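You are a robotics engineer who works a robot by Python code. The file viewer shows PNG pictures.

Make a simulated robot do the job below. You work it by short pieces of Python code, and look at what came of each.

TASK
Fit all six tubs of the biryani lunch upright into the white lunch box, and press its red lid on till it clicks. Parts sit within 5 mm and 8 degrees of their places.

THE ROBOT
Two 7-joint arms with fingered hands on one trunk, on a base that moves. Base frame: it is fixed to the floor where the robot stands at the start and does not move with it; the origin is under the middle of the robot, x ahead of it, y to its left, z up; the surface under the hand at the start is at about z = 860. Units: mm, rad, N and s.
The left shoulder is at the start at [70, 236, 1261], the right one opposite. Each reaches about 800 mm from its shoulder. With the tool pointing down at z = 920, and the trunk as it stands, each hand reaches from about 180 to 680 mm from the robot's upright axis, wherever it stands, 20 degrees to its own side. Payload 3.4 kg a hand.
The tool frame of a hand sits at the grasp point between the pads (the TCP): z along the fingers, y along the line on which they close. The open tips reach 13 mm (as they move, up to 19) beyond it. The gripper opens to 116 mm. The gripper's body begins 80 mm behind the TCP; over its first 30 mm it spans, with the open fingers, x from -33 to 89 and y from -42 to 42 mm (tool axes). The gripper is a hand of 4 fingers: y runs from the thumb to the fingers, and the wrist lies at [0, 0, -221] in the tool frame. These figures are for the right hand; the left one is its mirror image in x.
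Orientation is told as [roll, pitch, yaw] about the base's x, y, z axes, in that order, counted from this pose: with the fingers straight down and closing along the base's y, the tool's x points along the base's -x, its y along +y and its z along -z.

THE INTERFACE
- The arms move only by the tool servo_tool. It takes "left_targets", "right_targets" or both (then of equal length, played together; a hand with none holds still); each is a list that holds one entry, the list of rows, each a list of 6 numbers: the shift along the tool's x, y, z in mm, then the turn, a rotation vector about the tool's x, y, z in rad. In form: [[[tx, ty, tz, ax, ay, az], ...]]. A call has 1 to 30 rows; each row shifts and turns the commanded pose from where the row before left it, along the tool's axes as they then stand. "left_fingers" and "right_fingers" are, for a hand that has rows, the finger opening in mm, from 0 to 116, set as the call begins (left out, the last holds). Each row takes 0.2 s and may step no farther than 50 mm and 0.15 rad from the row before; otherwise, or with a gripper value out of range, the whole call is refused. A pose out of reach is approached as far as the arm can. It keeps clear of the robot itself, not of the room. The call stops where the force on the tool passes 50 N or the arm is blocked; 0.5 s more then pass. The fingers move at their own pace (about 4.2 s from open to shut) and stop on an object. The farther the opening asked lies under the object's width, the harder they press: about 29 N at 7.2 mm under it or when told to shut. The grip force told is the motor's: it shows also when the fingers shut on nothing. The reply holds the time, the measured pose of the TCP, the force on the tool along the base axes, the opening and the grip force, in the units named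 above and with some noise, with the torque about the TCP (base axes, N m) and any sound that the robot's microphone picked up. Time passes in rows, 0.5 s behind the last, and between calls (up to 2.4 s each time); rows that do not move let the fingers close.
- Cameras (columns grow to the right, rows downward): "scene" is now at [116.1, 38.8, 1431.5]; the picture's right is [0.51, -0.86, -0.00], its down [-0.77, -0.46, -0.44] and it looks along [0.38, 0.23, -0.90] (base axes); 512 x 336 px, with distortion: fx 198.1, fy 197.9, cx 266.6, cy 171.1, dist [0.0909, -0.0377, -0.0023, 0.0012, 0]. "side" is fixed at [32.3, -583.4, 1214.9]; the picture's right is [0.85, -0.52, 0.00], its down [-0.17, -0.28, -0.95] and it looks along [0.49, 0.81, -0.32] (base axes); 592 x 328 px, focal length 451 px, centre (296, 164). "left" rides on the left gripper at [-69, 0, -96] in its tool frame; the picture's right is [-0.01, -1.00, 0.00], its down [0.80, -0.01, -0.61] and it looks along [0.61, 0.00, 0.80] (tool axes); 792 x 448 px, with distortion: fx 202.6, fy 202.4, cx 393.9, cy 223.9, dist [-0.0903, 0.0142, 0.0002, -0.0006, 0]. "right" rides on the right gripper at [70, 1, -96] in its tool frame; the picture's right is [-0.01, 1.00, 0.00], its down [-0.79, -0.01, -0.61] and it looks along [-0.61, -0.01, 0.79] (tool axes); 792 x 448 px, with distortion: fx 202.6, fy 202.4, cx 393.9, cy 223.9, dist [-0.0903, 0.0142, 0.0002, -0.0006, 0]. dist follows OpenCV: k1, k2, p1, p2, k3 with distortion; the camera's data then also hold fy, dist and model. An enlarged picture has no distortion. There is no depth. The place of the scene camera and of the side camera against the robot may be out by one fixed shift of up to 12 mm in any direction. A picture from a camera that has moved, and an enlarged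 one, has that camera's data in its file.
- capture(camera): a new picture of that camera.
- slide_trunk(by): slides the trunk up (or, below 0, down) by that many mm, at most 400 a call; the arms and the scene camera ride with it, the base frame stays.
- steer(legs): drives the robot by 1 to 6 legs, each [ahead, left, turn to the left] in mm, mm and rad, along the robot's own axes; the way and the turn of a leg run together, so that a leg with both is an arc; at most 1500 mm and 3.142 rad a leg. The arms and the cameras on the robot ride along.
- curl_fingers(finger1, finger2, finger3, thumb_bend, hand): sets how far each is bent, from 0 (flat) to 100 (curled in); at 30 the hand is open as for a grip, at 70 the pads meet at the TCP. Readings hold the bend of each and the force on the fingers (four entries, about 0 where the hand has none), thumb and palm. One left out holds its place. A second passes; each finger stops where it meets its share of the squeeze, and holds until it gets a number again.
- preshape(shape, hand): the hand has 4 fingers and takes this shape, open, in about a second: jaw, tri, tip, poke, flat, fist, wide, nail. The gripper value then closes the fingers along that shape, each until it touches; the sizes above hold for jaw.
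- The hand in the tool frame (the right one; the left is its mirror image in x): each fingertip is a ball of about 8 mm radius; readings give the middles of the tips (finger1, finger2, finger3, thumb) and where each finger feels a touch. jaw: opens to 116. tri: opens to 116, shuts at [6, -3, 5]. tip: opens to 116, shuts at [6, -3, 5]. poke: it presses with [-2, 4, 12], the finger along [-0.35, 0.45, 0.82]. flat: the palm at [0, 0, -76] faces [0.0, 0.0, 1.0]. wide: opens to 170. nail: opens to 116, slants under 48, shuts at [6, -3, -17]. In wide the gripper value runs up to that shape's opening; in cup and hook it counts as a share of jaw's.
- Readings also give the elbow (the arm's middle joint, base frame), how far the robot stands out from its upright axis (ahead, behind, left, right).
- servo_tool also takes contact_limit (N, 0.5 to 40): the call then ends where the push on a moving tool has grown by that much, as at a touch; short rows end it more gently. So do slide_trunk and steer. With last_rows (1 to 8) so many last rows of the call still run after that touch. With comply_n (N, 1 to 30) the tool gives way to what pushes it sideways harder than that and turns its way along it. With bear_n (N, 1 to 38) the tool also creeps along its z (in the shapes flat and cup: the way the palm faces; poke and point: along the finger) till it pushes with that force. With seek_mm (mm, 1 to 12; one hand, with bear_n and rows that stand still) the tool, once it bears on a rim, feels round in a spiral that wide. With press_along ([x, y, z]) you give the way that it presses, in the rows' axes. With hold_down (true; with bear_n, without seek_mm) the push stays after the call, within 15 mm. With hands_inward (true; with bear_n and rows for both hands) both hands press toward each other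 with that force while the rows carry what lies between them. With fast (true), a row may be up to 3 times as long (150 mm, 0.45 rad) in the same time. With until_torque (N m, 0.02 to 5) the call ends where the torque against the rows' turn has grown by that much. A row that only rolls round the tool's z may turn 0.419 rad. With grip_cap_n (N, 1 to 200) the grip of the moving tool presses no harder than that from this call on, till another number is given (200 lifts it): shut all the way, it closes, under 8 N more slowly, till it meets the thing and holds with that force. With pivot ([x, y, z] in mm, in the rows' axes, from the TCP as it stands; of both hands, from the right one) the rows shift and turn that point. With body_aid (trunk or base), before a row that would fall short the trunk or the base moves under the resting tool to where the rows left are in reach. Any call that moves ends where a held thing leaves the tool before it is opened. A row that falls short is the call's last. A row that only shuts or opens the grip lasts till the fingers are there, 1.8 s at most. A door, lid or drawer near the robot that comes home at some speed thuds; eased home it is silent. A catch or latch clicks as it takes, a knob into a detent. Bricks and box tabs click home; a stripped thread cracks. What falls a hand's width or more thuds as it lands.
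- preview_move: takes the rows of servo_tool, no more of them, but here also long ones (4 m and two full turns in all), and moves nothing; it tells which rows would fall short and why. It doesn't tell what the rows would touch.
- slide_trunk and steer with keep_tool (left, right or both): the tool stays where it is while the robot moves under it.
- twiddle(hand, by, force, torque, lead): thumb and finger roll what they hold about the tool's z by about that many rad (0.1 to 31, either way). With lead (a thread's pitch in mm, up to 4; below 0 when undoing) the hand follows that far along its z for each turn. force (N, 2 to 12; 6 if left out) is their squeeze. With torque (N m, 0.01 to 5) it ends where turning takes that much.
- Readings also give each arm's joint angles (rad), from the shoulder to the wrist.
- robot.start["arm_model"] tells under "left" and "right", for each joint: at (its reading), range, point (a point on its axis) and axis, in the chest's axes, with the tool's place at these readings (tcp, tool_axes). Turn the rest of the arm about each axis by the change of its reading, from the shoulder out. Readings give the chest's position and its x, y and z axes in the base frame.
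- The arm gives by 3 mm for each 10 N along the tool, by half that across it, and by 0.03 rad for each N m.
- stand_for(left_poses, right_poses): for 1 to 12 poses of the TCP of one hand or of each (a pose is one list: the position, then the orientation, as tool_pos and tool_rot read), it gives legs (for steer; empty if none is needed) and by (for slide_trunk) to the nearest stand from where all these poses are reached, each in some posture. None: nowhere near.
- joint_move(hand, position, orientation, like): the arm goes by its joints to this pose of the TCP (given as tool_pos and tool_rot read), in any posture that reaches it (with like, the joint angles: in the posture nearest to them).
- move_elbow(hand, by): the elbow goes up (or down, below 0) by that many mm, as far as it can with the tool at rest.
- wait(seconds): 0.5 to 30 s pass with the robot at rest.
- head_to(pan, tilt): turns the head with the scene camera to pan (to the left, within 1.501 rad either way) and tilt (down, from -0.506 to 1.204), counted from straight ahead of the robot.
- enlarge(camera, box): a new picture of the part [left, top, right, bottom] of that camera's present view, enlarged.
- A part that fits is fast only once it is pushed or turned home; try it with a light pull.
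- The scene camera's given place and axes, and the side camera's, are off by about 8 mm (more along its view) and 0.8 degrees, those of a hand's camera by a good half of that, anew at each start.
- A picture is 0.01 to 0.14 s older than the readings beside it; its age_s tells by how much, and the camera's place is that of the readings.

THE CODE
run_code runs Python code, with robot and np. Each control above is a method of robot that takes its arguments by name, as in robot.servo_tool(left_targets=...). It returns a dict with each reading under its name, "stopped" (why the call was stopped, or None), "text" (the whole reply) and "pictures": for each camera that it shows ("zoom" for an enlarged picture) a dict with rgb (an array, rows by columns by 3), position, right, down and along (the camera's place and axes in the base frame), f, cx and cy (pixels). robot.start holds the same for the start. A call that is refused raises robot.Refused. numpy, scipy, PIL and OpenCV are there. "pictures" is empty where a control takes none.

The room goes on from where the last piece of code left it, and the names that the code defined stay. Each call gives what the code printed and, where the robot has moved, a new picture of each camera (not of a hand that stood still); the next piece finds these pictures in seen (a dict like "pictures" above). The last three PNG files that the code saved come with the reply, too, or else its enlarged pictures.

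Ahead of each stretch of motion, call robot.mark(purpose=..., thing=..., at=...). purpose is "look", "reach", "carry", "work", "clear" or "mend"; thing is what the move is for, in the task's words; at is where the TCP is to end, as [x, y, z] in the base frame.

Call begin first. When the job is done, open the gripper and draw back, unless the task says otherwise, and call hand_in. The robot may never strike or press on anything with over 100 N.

Request:
begin()

```text
The code runs in /workdir/runs/start0.
t: 0.0
left_tool_pos: [382.2, 422.4, 1159.0]
left_tool_rot: [-0.001, 0.001, 0.001]
left_wrist_force: [0.0, 0.5, 0.3]
left_wrist_torque: [-0.01, -0.01, -0.02]
left_gripper_width: 116.1
left_grasp_force: 0.0
left_shape: jaw
left_bend: [30.0, 30.0, 30.0, 30.0]
left_finger forces: [0.0, 0.0, 0.1, 0.1, 0.0, 0.0]
left_fingertips: [[-18.3, 66.0, 4.9], [19.5, 66.0, 5.1], [19.7, -66.0, 4.6], [-19.8, -66.4, 5.2]]
left_joint angles: [0.782, 1.461, -0.351, 1.915, -1.497, 2.004, -1.15]
left_elbow: [115.8, 505.3, 1251.5]
right_tool_pos: [472.3, -42.7, 1120.5]
right_tool_rot: [-0.003, 0.001, 0.0]
right_wrist_force: [0.1, 0.2, 0.0]
right_wrist_torque: [0.0, 0.02, 0.03]
right_gripper_width: 116.1
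right_grasp_force: 0.1
right_shape: jaw
right_bend: [30.0, 30.0, 30.0, 30.0]
right_finger forces: [0.0, 0.1, 0.0, 0.0, 0.1, 0.0]
right_fingertips: [[18.8, 66.3, 5.1], [-18.9, 66.4, 5.3], [-18.6, -66.0, 5.0], [19.4, -67.1, 5.6]]
right_joint angles: [1.361, 0.286, -1.058, 1.564, 1.344, -2.012, -0.398]
right_elbow: [335.8, -291.6, 1217.9]
trunk travel left (down, up): [-768.0, 172.0]
robot x, y, heading: [-2.1, -1.9, 0.004]
stands out: [519.0, 263.0, 572.0, 359.0]
chest position: [3.3, 1.2, 1259.8]
chest axes: [[1.0, 0.0, -0.0025], [0.0, 1.0, -0.0014], [0.0025, 0.0014, 1.0]]
head pan, tilt: [0.534, 1.108]
at 0 s; pictures: scene, right, left, side
```

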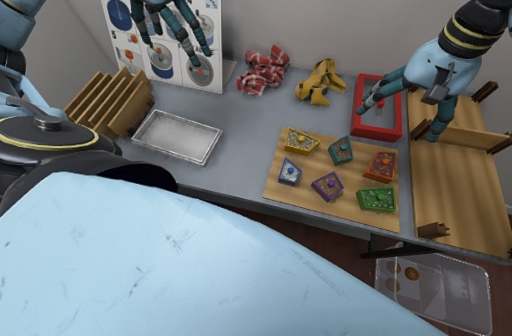

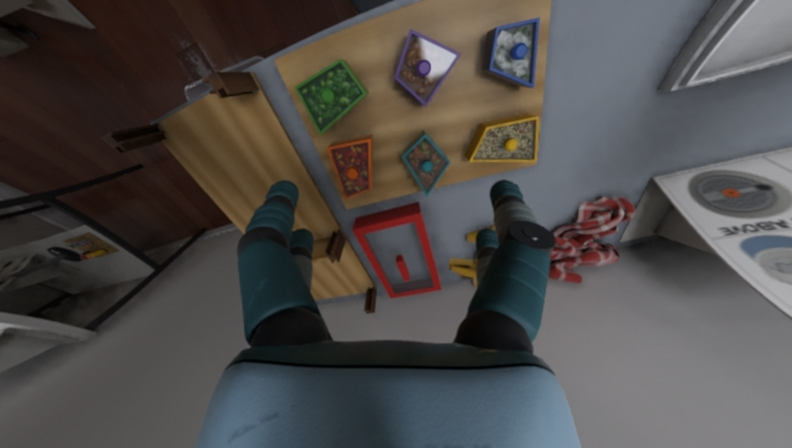

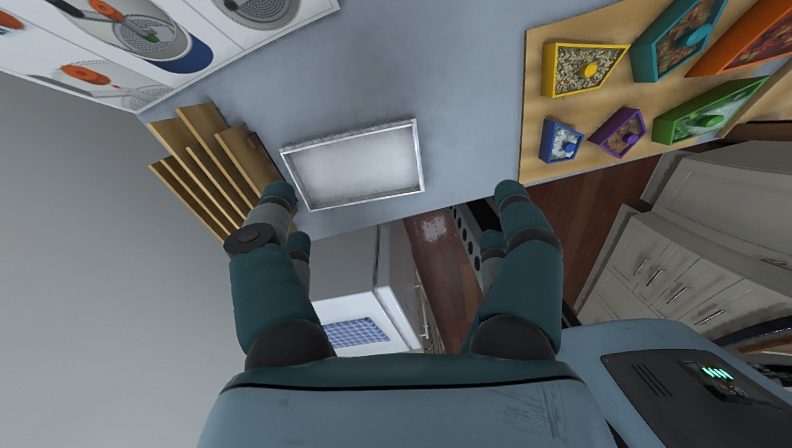

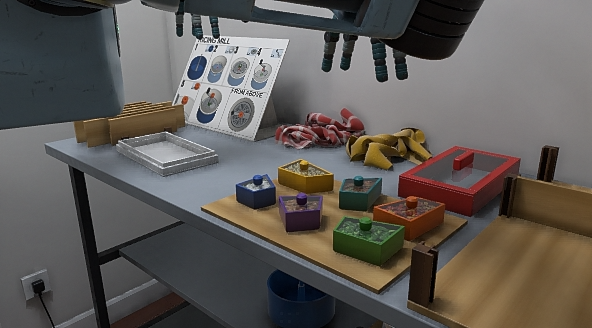

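```python
from PIL import Image
import cv2, pickle
print(robot.start.keys())
for k,v in robot.start['pictures'].items():
    print(k,{a:(b if a!='rgb' else b.shape) for a,b in v.items()})
print(robot.start['arm_model'])
Z={}
def zoom(name,cam,box):
    r=robot.enlarge(camera=cam,box=box)
    p=r['pictures']['zoom']; Z[name]=p
    Image.fromarray(p['rgb']).save(name+'.png')
    print(name,{a:(b if a!='rgb' else b.shape) for a,b in p.items()})
    return p
zoom('s_tubs','scene',[255,110,415,230])
zoom('s_box','scene',[120,90,240,180])
zoom('r_tubs','right',[280,0,560,210])
```

```text
dict_keys(['stopped', 'text', 't', 'left_tool_pos', 'left_tool_rot', 'left_wrist_force', 'left_wrist_torque', 'left_gripper_width', 'left_grasp_force', 'left_shape', 'left_bend', 'left_finger forces', 'left_fingertips', 'left_joint angles', 'left_elbow', 'right_tool_pos', 'right_tool_rot', 'right_wrist_force', 'right_wrist_torque', 'right_gripper_width', 'right_grasp_force', 'right_shape', 'right_bend', 'right_finger forces', 'right_fingertips', 'right_joint angles', 'right_elbow', 'trunk travel left (down, up)', 'robot x, y, heading', 'stands out', 'chest position', 'chest axes', 'head pan, tilt', 'pictures', 'arm_model'])
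scene {'position': array([ 116.1,   38.8, 1431.5]), 'right': array([ 5.089e-01, -8.608e-01, -1.000e-04]), 'down': array([-0.7718, -0.4562, -0.443 ]), 'along': array([ 0.3813,  0.2255, -0.8965]), 'f': 198.1, 'cx': 266.6, 'cy': 171.1, 'fy': 197.9, 'dist': array([ 0.0909, -0.0377, -0.0023,  0.0012,  0.    ]), 'model': 'radial', 'age_s': 0.126, 'rgb': (336, 512, 3)}
right {'position': array([ 403.7,  -43.1, 1217.2]), 'right': array([ 8.1e-03,  1.0e+00, -6.0e-04]), 'down': array([ 0.7957, -0.0061,  0.6056]), 'along': array([ 0.6056, -0.0054, -0.7958]), 'f': 202.6, 'cx': 393.9, 'cy': 223.9, 'fy': 202.4, 'dist': array([-0.0903,  0.0142,  0.0002, -0.0006,  0.    ]), 'model': 'radial', 'age_s': 0.116, 'rgb': (448, 792, 3)}
left {'position': array([ 452.4,  423. , 1253.8]), 'right': array([ 7.4e-03, -1.0e+00,  6.0e-04]), 'down': array([-0.794 , -0.0055,  0.6078]), 'along': array([-0.6079, -0.0049, -0.794 ]), 'f': 202.6, 'cx': 393.9, 'cy': 223.9, 'fy': 202.4, 'dist': array([-0.0903,  0.0142,  0.0002, -0.0006,  0.    ]), 'model': 'radial', 'age_s': 0.107, 'rgb': (448, 792, 3)}
side {'position': array([  32.3, -583.4, 1214.9]), 'right': array([ 0.8534, -0.5213,  0.    ]), 'down': array([-0.1681, -0.2751, -0.9466]), 'along': array([ 0.4934,  0.8078, -0.3224]), 'f': 450.6, 'cx': 296.0, 'cy': 164.0, 'age_s': 0.116, 'rgb': (328, 592, 3)}
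{'left': {'at': [0.78191, 1.46014, -0.35099, 1.91498, -1.49714, 2.00416, -1.15017], 'range': [[-1.15192, 2.96706], [-0.40143, 2.56563], [-2.56563, 2.56563], [0.03491, 2.51327], [-2.86234, 2.86234], [-2.00713, 2.00713], [-3.00197, 3.00197]], 'point': [[66.8, 167.4, 0.5], [66.8, 234.3, 0.6], [73.2, 315.9, -5.7], [114.1, 505.1, -8.3], [205.2, 495.5, 34.7], [375.8, 418.7, 121.9], [376.1, 418.8, 66.9]], 'axis': [[0.0, -1.0, -0.0014], [0.7078, -0.001, 0.7064], [-0.078, -0.994, 0.0767], [0.4159, -0.1024, -0.9036], [-0.8266, 0.3717, -0.4226], [0.4087, 0.9127, 0.0033], [-0.0041, -0.0018, 1.0]], 'slides': [False, False, False, False, False, False, False], 'tcp': [376.7, 419.1, -99.5], 'tool_axes': [[-1.0, 0.0003, -0.0041], [0.0003, 1.0, 0.0018], [0.0041, 0.0018, -1.0]]}, 'right': {'at': [1.36223, 0.28623, -1.05749, 1.56312, 1.3439, -2.01219, -0.39759], 'range': [[-1.15192, 2.96706], [-0.40143, 2.56563], [-2.56563, 2.56563], [0.03491, 2.51327], [-2.86234, 2.86234], [-2.00713, 2.00713], [-3.00197, 3.00197]], 'point': [[66.8, -170.9, 0.0], [66.8, -237.8, -0.1], [143.8, -261.0, -16.2], [333.4, -291.0, -41.5], [394.1, -218.4, -5.5], [466.0, -46.5, 83.3], [466.2, -46.4, 28.3]], 'axis': [[0.0, -1.0, -0.0014], [-0.2047, 0.0014, -0.9788], [0.939, -0.282, -0.1967], [0.0426, -0.4723, 0.8804], [0.3484, 0.8329, 0.43], [0.9219, -0.3873, 0.0032], [0.0041, 0.0016, -1.0]], 'slides': [False, False, False, False, False, False, False], 'tcp': [466.9, -46.1, -138.2], 'tool_axes': [[-1.0, 0.0001, -0.0041], [0.0001, 1.0, 0.0016], [0.0041, 0.0016, -1.0]]}}
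s_tubs {'position': array([ 116.1,   38.8, 1431.5]), 'right': array([ 5.089e-01, -8.608e-01, -1.000e-04]), 'down': array([-0.7718, -0.4562, -0.443 ]), 'along': array([ 0.3813,  0.2255, -0.8965]), 'f': 553.2, 'cx': 72.8, 'cy': 168.9, 'age_s': 0.126, 'rgb': (333, 512, 3)}
s_box {'position': array([ 116.1,   38.8, 1431.5]), 'right': array([ 5.089e-01, -8.608e-01, -1.000e-04]), 'down': array([-0.7718, -0.4562, -0.443 ]), 'along': array([ 0.3813,  0.2255, -0.8965]), 'f': 743.4, 'cx': 571.1, 'cy': 299.2, 'age_s': 0.126, 'rgb': (333, 512, 3)}
r_tubs {'position': array([ 403.7,  -43.1, 1217.2]), 'right': array([ 8.1e-03,  1.0e+00, -6.0e-04]), 'down': array([ 0.7957, -0.0061,  0.6056]), 'along': array([ 0.6056, -0.0054, -0.7958]), 'f': 367.0, 'cx': 338.1, 'cy': 472.3, 'age_s': 0.116, 'rgb': (447, 792, 3)}
at 0 s; pictures: s_tubs.png, s_box.png, r_tubs.png
```

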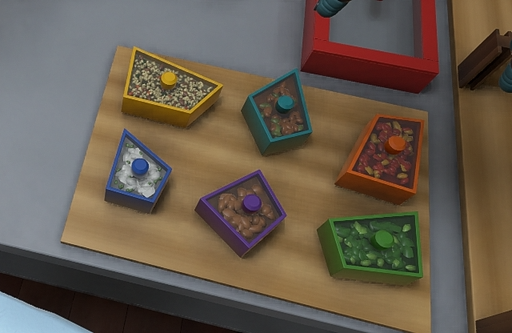

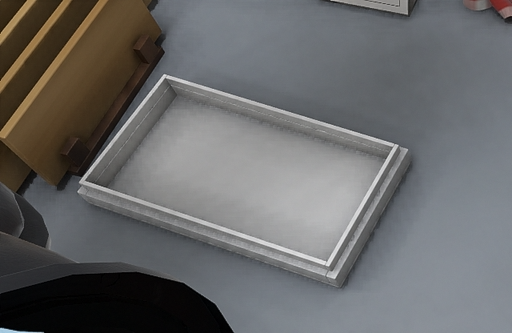

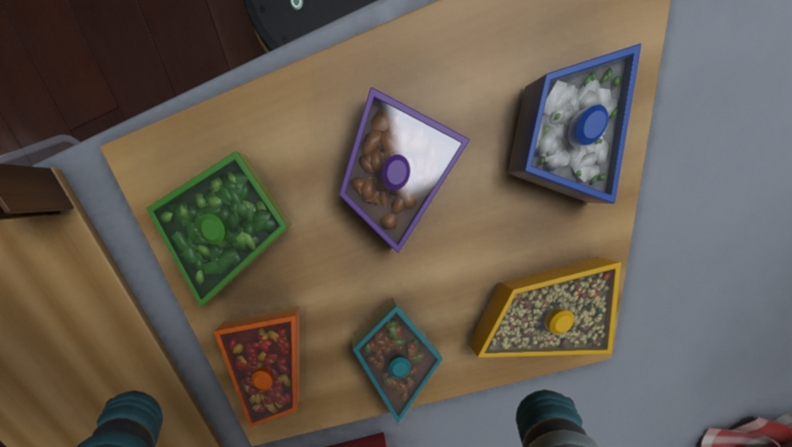

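```python
zoom('d_tubs','side',[225,150,455,275])
zoom('d_box','side',[105,120,225,185])
zoom('d_lid','side',[390,135,530,220])
```

```text
d_tubs {'position': array([  32.3, -583.4, 1214.9]), 'right': array([ 0.8534, -0.5213,  0.    ]), 'down': array([-0.1681, -0.2751, -0.9466]), 'along': array([ 0.4934,  0.8078, -0.3224]), 'f': 1159.8, 'cx': 182.7, 'cy': 39.2, 'age_s': 0.116, 'rgb': (328, 592, 3)}
d_box {'position': array([  32.3, -583.4, 1214.9]), 'right': array([ 0.8534, -0.5213,  0.    ]), 'down': array([-0.1681, -0.2751, -0.9466]), 'along': array([ 0.4934,  0.8078, -0.3224]), 'f': 2222.9, 'cx': 942.3, 'cy': 220.7, 'age_s': 0.116, 'rgb': (328, 592, 3)}
d_lid {'position': array([  32.3, -583.4, 1214.9]), 'right': array([ 0.8534, -0.5213,  0.    ]), 'down': array([-0.1681, -0.2751, -0.9466]), 'along': array([ 0.4934,  0.8078, -0.3224]), 'f': 1738.7, 'cx': -336.8, 'cy': 111.9, 'age_s': 0.116, 'rgb': (328, 592, 3)}
at 0 s; pictures: d_tubs.png, d_box.png, d_lid.png
```

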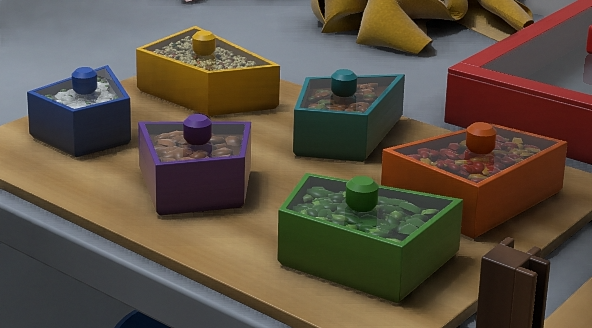

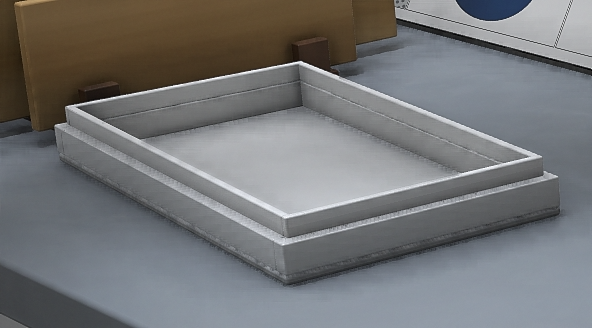

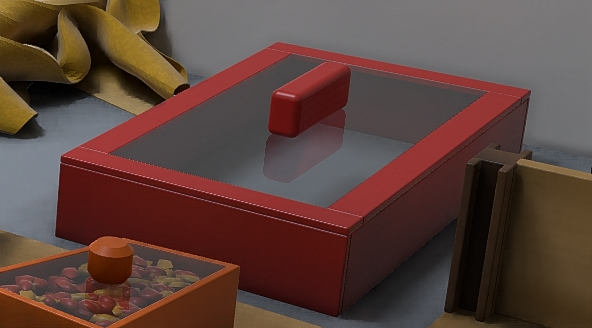

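```python
zoom('l_box','left',[265,105,440,220])
zoom('r_lid','right',[330,190,470,310])
zoom('s_lid','scene',[335,60,425,150])
```

```text
l_box {'position': array([ 452.4,  423. , 1253.8]), 'right': array([ 7.4e-03, -1.0e+00,  6.0e-04]), 'down': array([-0.794 , -0.0055,  0.6078]), 'along': array([-0.6079, -0.0049, -0.794 ]), 'f': 732.4, 'cx': 558.7, 'cy': 461.3, 'age_s': 0.107, 'rgb': (447, 792, 3)}
r_lid {'position': array([ 403.7,  -43.1, 1217.2]), 'right': array([ 8.1e-03,  1.0e+00, -6.0e-04]), 'down': array([ 0.7957, -0.0061,  0.6056]), 'along': array([ 0.6056, -0.0054, -0.7958]), 'f': 734.9, 'cx': 372.5, 'cy': 124.9, 'age_s': 0.116, 'rgb': (447, 792, 3)}
s_lid {'position': array([ 116.1,   38.8, 1431.5]), 'right': array([ 5.089e-01, -8.608e-01, -1.000e-04]), 'down': array([-0.7718, -0.4562, -0.443 ]), 'along': array([ 0.3813,  0.2255, -0.8965]), 'f': 754.7, 'cx': -159.0, 'cy': 409.0, 'age_s': 0.126, 'rgb': (333, 512, 3)}
at 0 s; pictures: l_box.png, r_lid.png, s_lid.png
```

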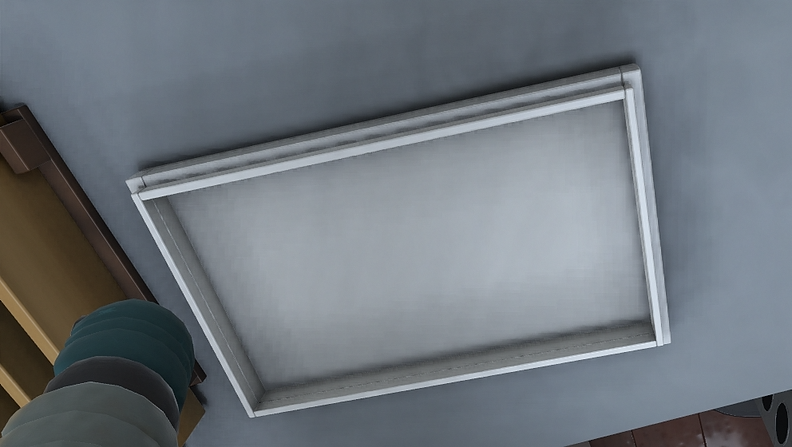

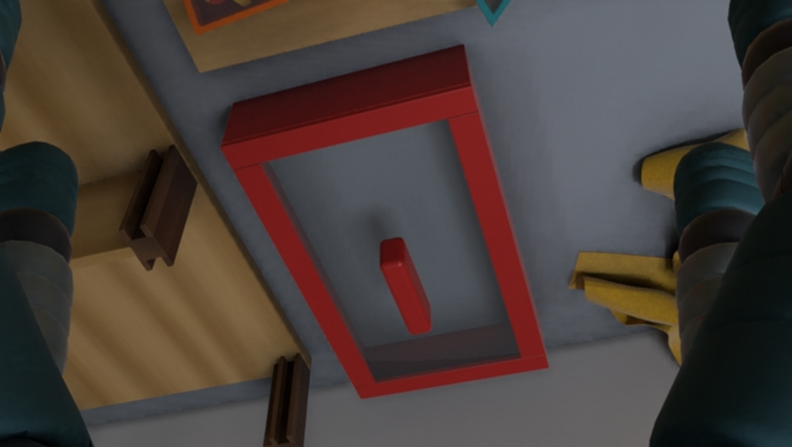

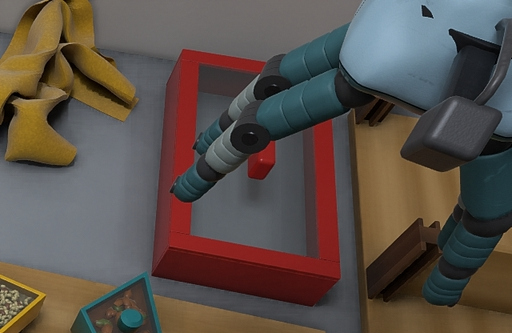

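```python
np.set_printoptions(precision=2,suppress=True,linewidth=160)
def camR(p): return np.array([p['right'],p['down'],p['along']],float)
def ray(p,uv):
    uv=np.array(uv,float)
    if 'dist' in p and p.get('dist') is not None:
        K=np.array([[p['f'],0,p['cx']],[0,p.get('fy',p['f']),p['cy']],[0,0,1]])
        x=cv2.undistortPointsIter(uv.reshape(1,1,2),K,np.array(p['dist']),None,None,(3,100,1e-9)).ravel()
    else: x=np.array([(uv[0]-p['cx'])/p['f'],(uv[1]-p['cy'])/p['f']])
    d=camR(p).T@np.array([x[0],x[1],1]); return np.array(p['position'],float),d/np.linalg.norm(d)
def onz(p,uv,z):
    o,d=ray(p,uv); return o+d*(z-o[2])/d[2]
def proj(p,X):
    X=np.atleast_2d(np.array(X,float)); c=(X-p['position'])@camR(p).T
    x=c[:,0]/c[:,2]; y=c[:,1]/c[:,2]
    if 'dist' in p and p.get('dist') is not None:
        k1,k2,p1,p2,k3=p['dist']; r2=x*x+y*y; s=1+k1*r2+k2*r2*r2+k3*r2**3
        x,y=x*s+2*p1*x*y+p2*(r2+2*x*x), y*s+p1*(r2+2*y*y)+2*p2*x*y
    return np.c_[x*p['f']+p['cx'],y*p.get('fy',p['f'])+p['cy']]
def tri(obs):
    A=np.zeros((3,3));b=np.zeros(3);R=[]
    for p,uv in obs:
        o,d=ray(p,uv);M=np.eye(3)-np.outer(d,d);A+=M;b+=M@o;R.append((o,M))
    X=np.linalg.solve(A,b); return X,[np.linalg.norm(M@(X-o)) for o,M in R]
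T0={
'yellow':dict(s=[(135,47),(223,85),(189,114),(123,96)],r=[(612,354),(478,357),(513,289),(620,262)],d=[(195,26),(280,66),(208,74),(136,48)],ks=(169,76),kr=(562,321),kd=(203,32)),
'blue':dict(s=[(125,128),(172,169),(154,202),(105,188)],r=[(614,202),(526,170),(547,74),(641,44)],d=[(108,66),(130,97),(73,111),(27,92)],ks=(140,164),kr=(594,123),kd=(84,69)),
'purple':dict(s=[(260,170),(286,215),(250,248),(200,199)],r=[(398,251),(341,194),(372,88),(468,140)],d=[(251,122),(245,158),(155,165),(138,122)],ks=(252,201),kr=(396,171),kd=(197,117)),
'teal':dict(s=[(297,69),(312,133),(271,141),(249,96)],r=[(399,421),(353,348),(397,305),(442,358)],d=[(405,75),(367,113),(294,110),(306,77)],ks=(285,102),kr=(400,368),kd=(343,72)),
'orange':dict(s=[(424,120),(416,193),(349,171),(379,114)],r=[(248,427),(214,332),(298,315),(298,409)],d=[(567,142),(475,184),(382,150),(491,124)],ks=(397,142),kr=(260,380),kd=(481,126)),
'green':dict(s=[(418,211),(422,277),(344,268),(328,218)],r=[(201,305),(148,209),(237,152),(287,226)],d=[(463,199),(402,247),(278,209),(307,174)],ks=(385,238),kr=(211,229),kd=(362,180)),
}
for n,t in T0.items():
    print(n)
    for i in range(4):
        X,e=tri([(Z['s_tubs'],t['s'][i]),(Z['r_tubs'],t['r'][i]),(Z['d_tubs'],t['d'][i])]); print('  ',X,np.array(e))
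    X,e=tri([(Z['s_tubs'],t['ks']),(Z['r_tubs'],t['kr']),(Z['d_tubs'],t['kd'])]); print('  knob',X,np.array(e)); t['K']=X
B0=dict(s=[(164,74),(398,145),(331,267),(80,181)],l=[(132,195),(632,88),(663,345),(251,417)],d=[(301,62),(542,156),(285,218),(66,106)])
for i in range(4):
    print(tri([(Z['s_box'],B0['s'][i]),(Z['l_box'],B0['l'][i]),(Z['d_box'],B0['d'][i])]))
```

```text
yellow
   [511.86 185.31 915.53] [2.85 1.92 2.65]
   [515.43  74.38 914.55] [3.24 2.02 3.88]
   [462.89  90.83 912.87] [3.91 2.36 3.54]
   [444.82 164.13 914.38] [3.44 3.58 2.86]
  knob [482.37 127.68 931.31] [4.15 4.24 3.4 ]
blue
   [409.6  143.59 913.35] [2.6  2.63 2.08]
   [391.96  78.44 913.96] [3.17 1.91 2.37]
   [348.89  78.25 912.83] [2.49 2.39 1.9 ]
   [337.46 128.27 911.74] [2.69 3.31 2.4 ]
  knob [371.75 106.88 929.23] [3.22 3.41 2.51]
purple
   [437.47  -0.94 914.11] [2.92 0.58 3.42]
   [404.67 -42.1  912.18] [2.75 0.84 3.3 ]
   [353.74 -23.39 912.34] [2.7  1.59 1.58]
   [376.69  38.97 912.55] [3.32 2.38 2.24]
  knob [392.81  -6.64 929.04] [3.61 1.48 2.82]
teal
   [578.7   11.22 914.52] [2.37 4.28 6.49]
   [507.22 -32.65 915.67] [3.5  2.21 5.62]
   [474.49   1.69 914.15] [2.18 1.72 3.46]
   [515.81  43.53 915.67] [3.16 1.9  4.16]
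  knob [518.48   6.63 930.08] [4.03 1.83 5.12]
orange
   [ 585.37 -132.83  913.23] [2.3  4.78 6.91]
   [ 493.86 -146.78  914.1 ] [2.46 3.3  5.  ]
   [482.03 -78.82 913.76] [1.68 4.2  4.22]
   [566.71 -85.69 913.53] [1.15 6.16 6.62]
  knob [ 530.75 -110.87  928.84] [2.72 4.17 6.72]
green
   [ 475.44 -154.25  912.39] [1.86 5.03 6.15]
   [ 412.21 -176.22  910.23] [3.4  3.42 4.86]
   [ 382.14 -108.66  911.75] [3.51 2.03 3.19]
   [422.93 -79.89 911.96] [2.55 1.72 4.11]
  knob [ 422.8  -129.45  927.61] [3.32 2.31 4.73]
(array([347.1 , 617.72, 904.81]), [np.float64(2.2040573626279465), np.float64(6.430973023701857), np.float64(4.3337200998437115)])
(array([394.06, 385.77, 900.91]), [np.float64(3.5029698371874893), np.float64(7.818754076361335), np.float64(5.0546863394076516)])
(array([266.44, 360.72, 899.81]), [np.float64(4.53660420738298), np.float64(6.31409636283502), np.float64(2.4868461129161075)])
(array([221.05, 594.21, 904.09]), [np.float64(2.7708869404772978), np.float64(5.099280603086978), np.float64(2.8013636375902418)])
at 0 s; pictures: none, as the robot has not moved
```

```python
P0=robot.start['pictures']
def zoomat(name,cam,X,w,base=None,save=False):
    p=(base or P0)[cam]; u,v=proj(p,X)[0]; H,W=p['rgb'].shape[:2]; h=w*H/W
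    l=min(max(u-w/2,0),W-w); t=min(max(v-h/2,0),H-h)
    r=robot.enlarge(camera=cam,box=[int(round(l)),int(round(t)),int(round(l+w)),int(round(t+h))])
    Z[name]=r['pictures']['zoom']
    if save: Image.fromarray(Z[name]['rgb']).save(name+'.png')
    return Z[name]
def rect(p,c,z,half=70,s=5):
    n=int(2*half*s); j,i=np.meshgrid(np.arange(n),np.arange(n))
    X=np.c_[c[0]+half-(i.ravel())/s, c[1]+half-(j.ravel())/s, np.full(n*n,z)]
    uv=proj(p,X).astype(np.float32)
    return cv2.remap(p['rgb'],uv[:,0].reshape(n,n),uv[:,1].reshape(n,n),cv2.INTER_CUBIC)
for n,t in T0.items():
    X=t['K'].copy();X[2]=908
    zoomat('s_'+n,'scene',X,85);zoomat('r_'+n,'right',X,160);zoomat('d_'+n,'side',X,110)
def grid(ims,nc):
    h=max(i.shape[0] for i in ims);w=max(i.shape[1] for i in ims);nr=(len(ims)+nc-1)//nc
    G=np.zeros((nr*h,nc*w,3),np.uint8)
    for k,i in enumerate(ims): G[k//nc*h:k//nc*h+i.shape[0],k%nc*w:k%nc*w+i.shape[1]]=i
    return G
def sv(n,a): Image.fromarray(a).save(n+'.png')
sv('g_s',grid([Z['s_'+n]['rgb'] for n in T0],3))
sv('g_r',grid([Z['r_'+n]['rgb'] for n in T0],2))
sv('g_d',grid([Z['d_'+n]['rgb'] for n in T0],3))
```

```text
at 0 s; pictures: g_s.png, g_r.png, g_d.png
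```

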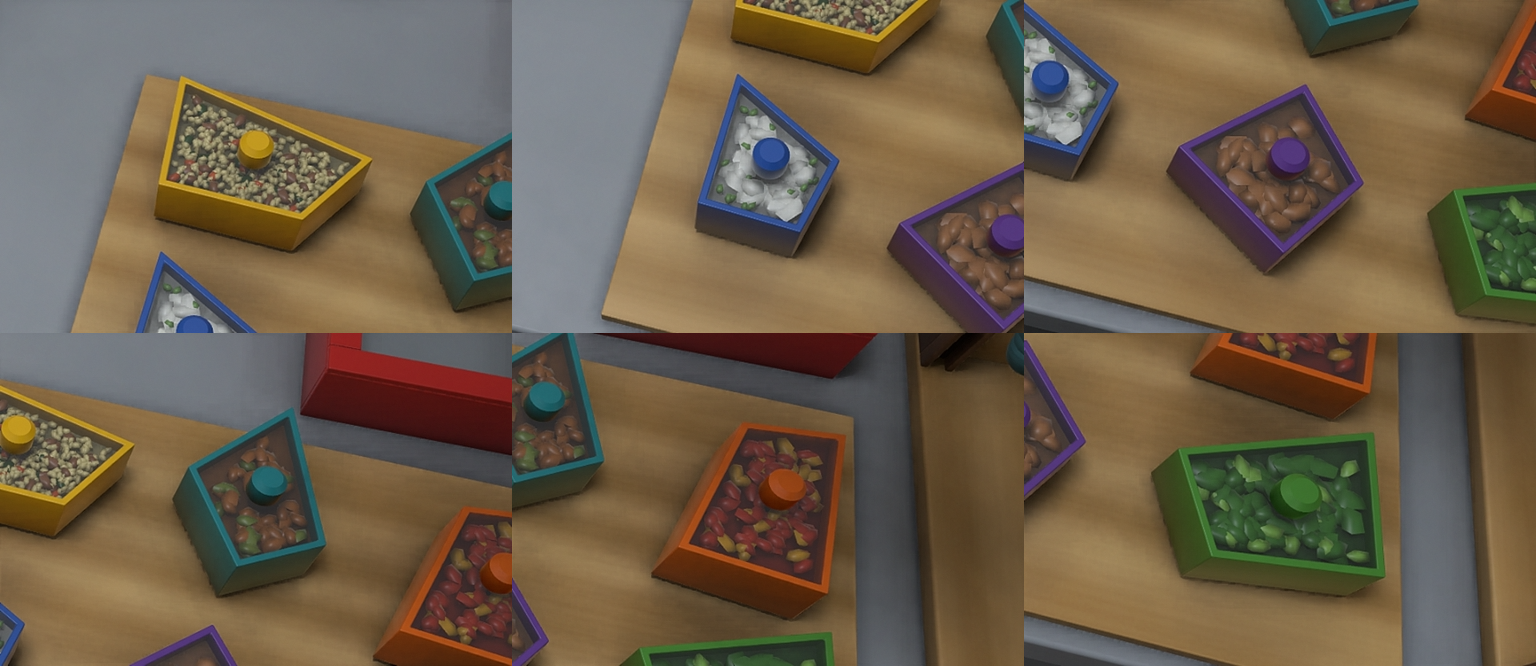

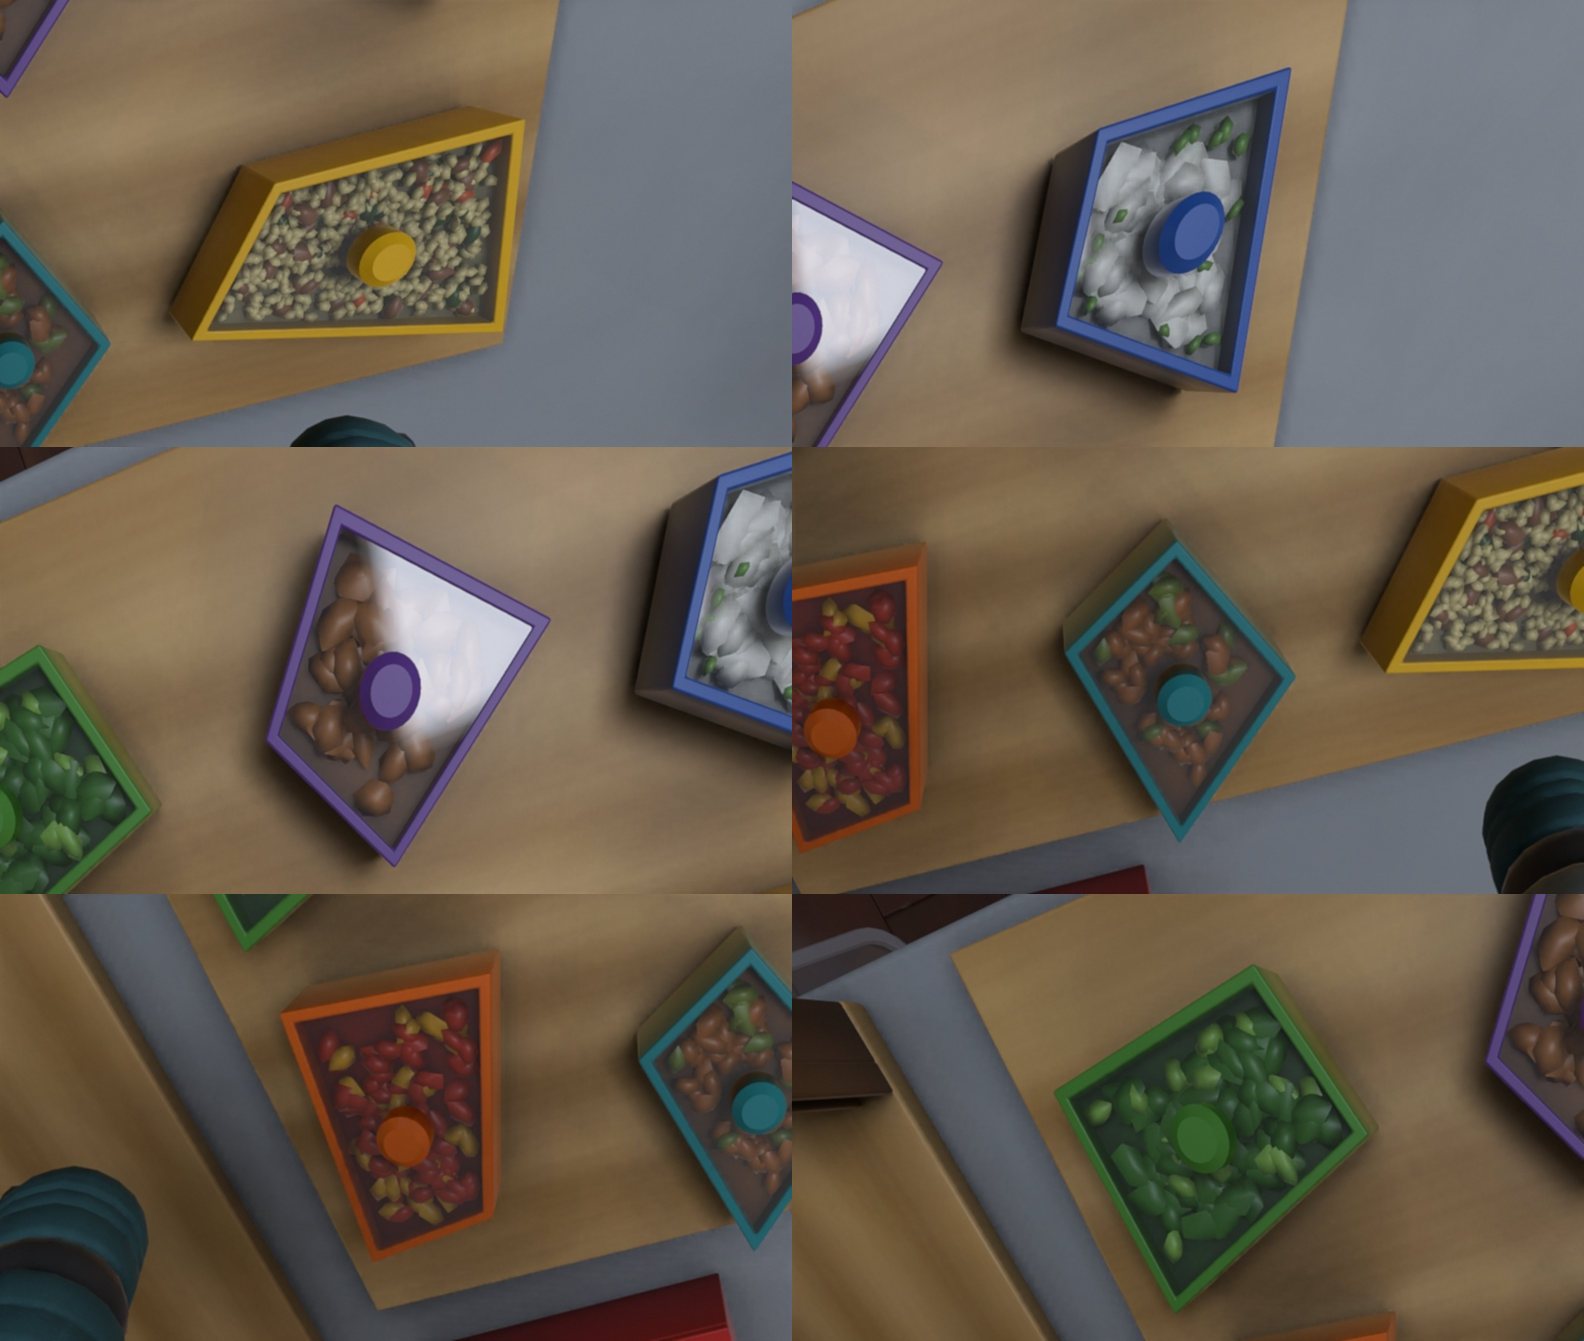

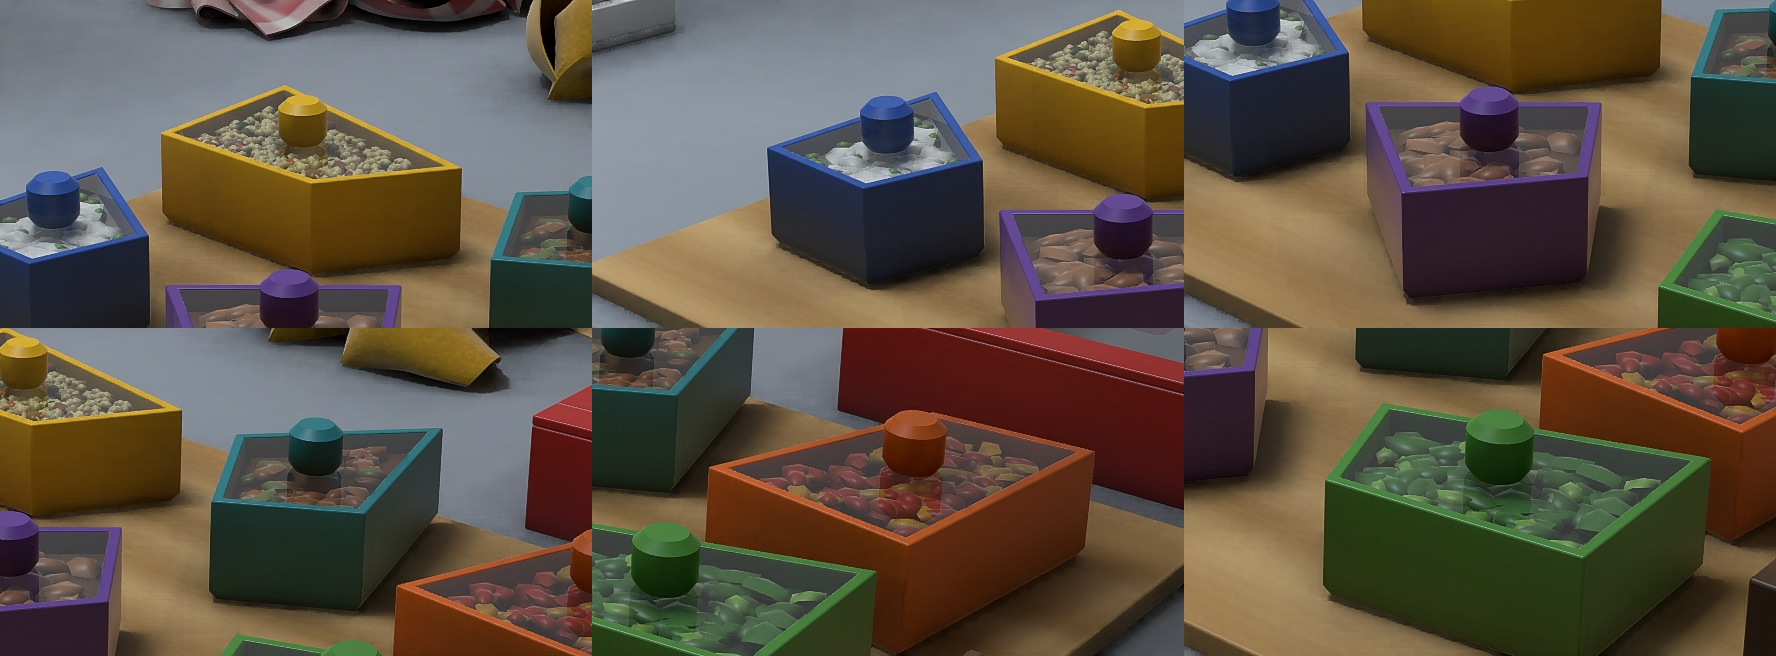

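```python
BX=[np.array(x) for x in [(347,617,902),(394,386,901),(266,361,900),(221,594,903)]]
for i,X in enumerate(BX):
    zoomat('s_b%d'%i,'scene',X,85);zoomat('l_b%d'%i,'left',X,132);zoomat('d_b%d'%i,'side',X,99)
for n,t in T0.items():
    X=t['K'].copy();X[2]=908
    zoomat('l_'+n,'left',X,170)
sv('g_s',grid([Z['s_b%d'%i]['rgb'] for i in range(4)]+[Z['d_b%d'%i]['rgb'] for i in range(4)],2))
sv('g_l',grid([Z['l_b%d'%i]['rgb'] for i in range(4)],2))
sv('g_lt',grid([Z['l_'+n]['rgb'] for n in ['yellow','blue','purple','teal']],2))
```

```text
at 0 s; pictures: g_s.png, g_l.png, g_lt.png
```

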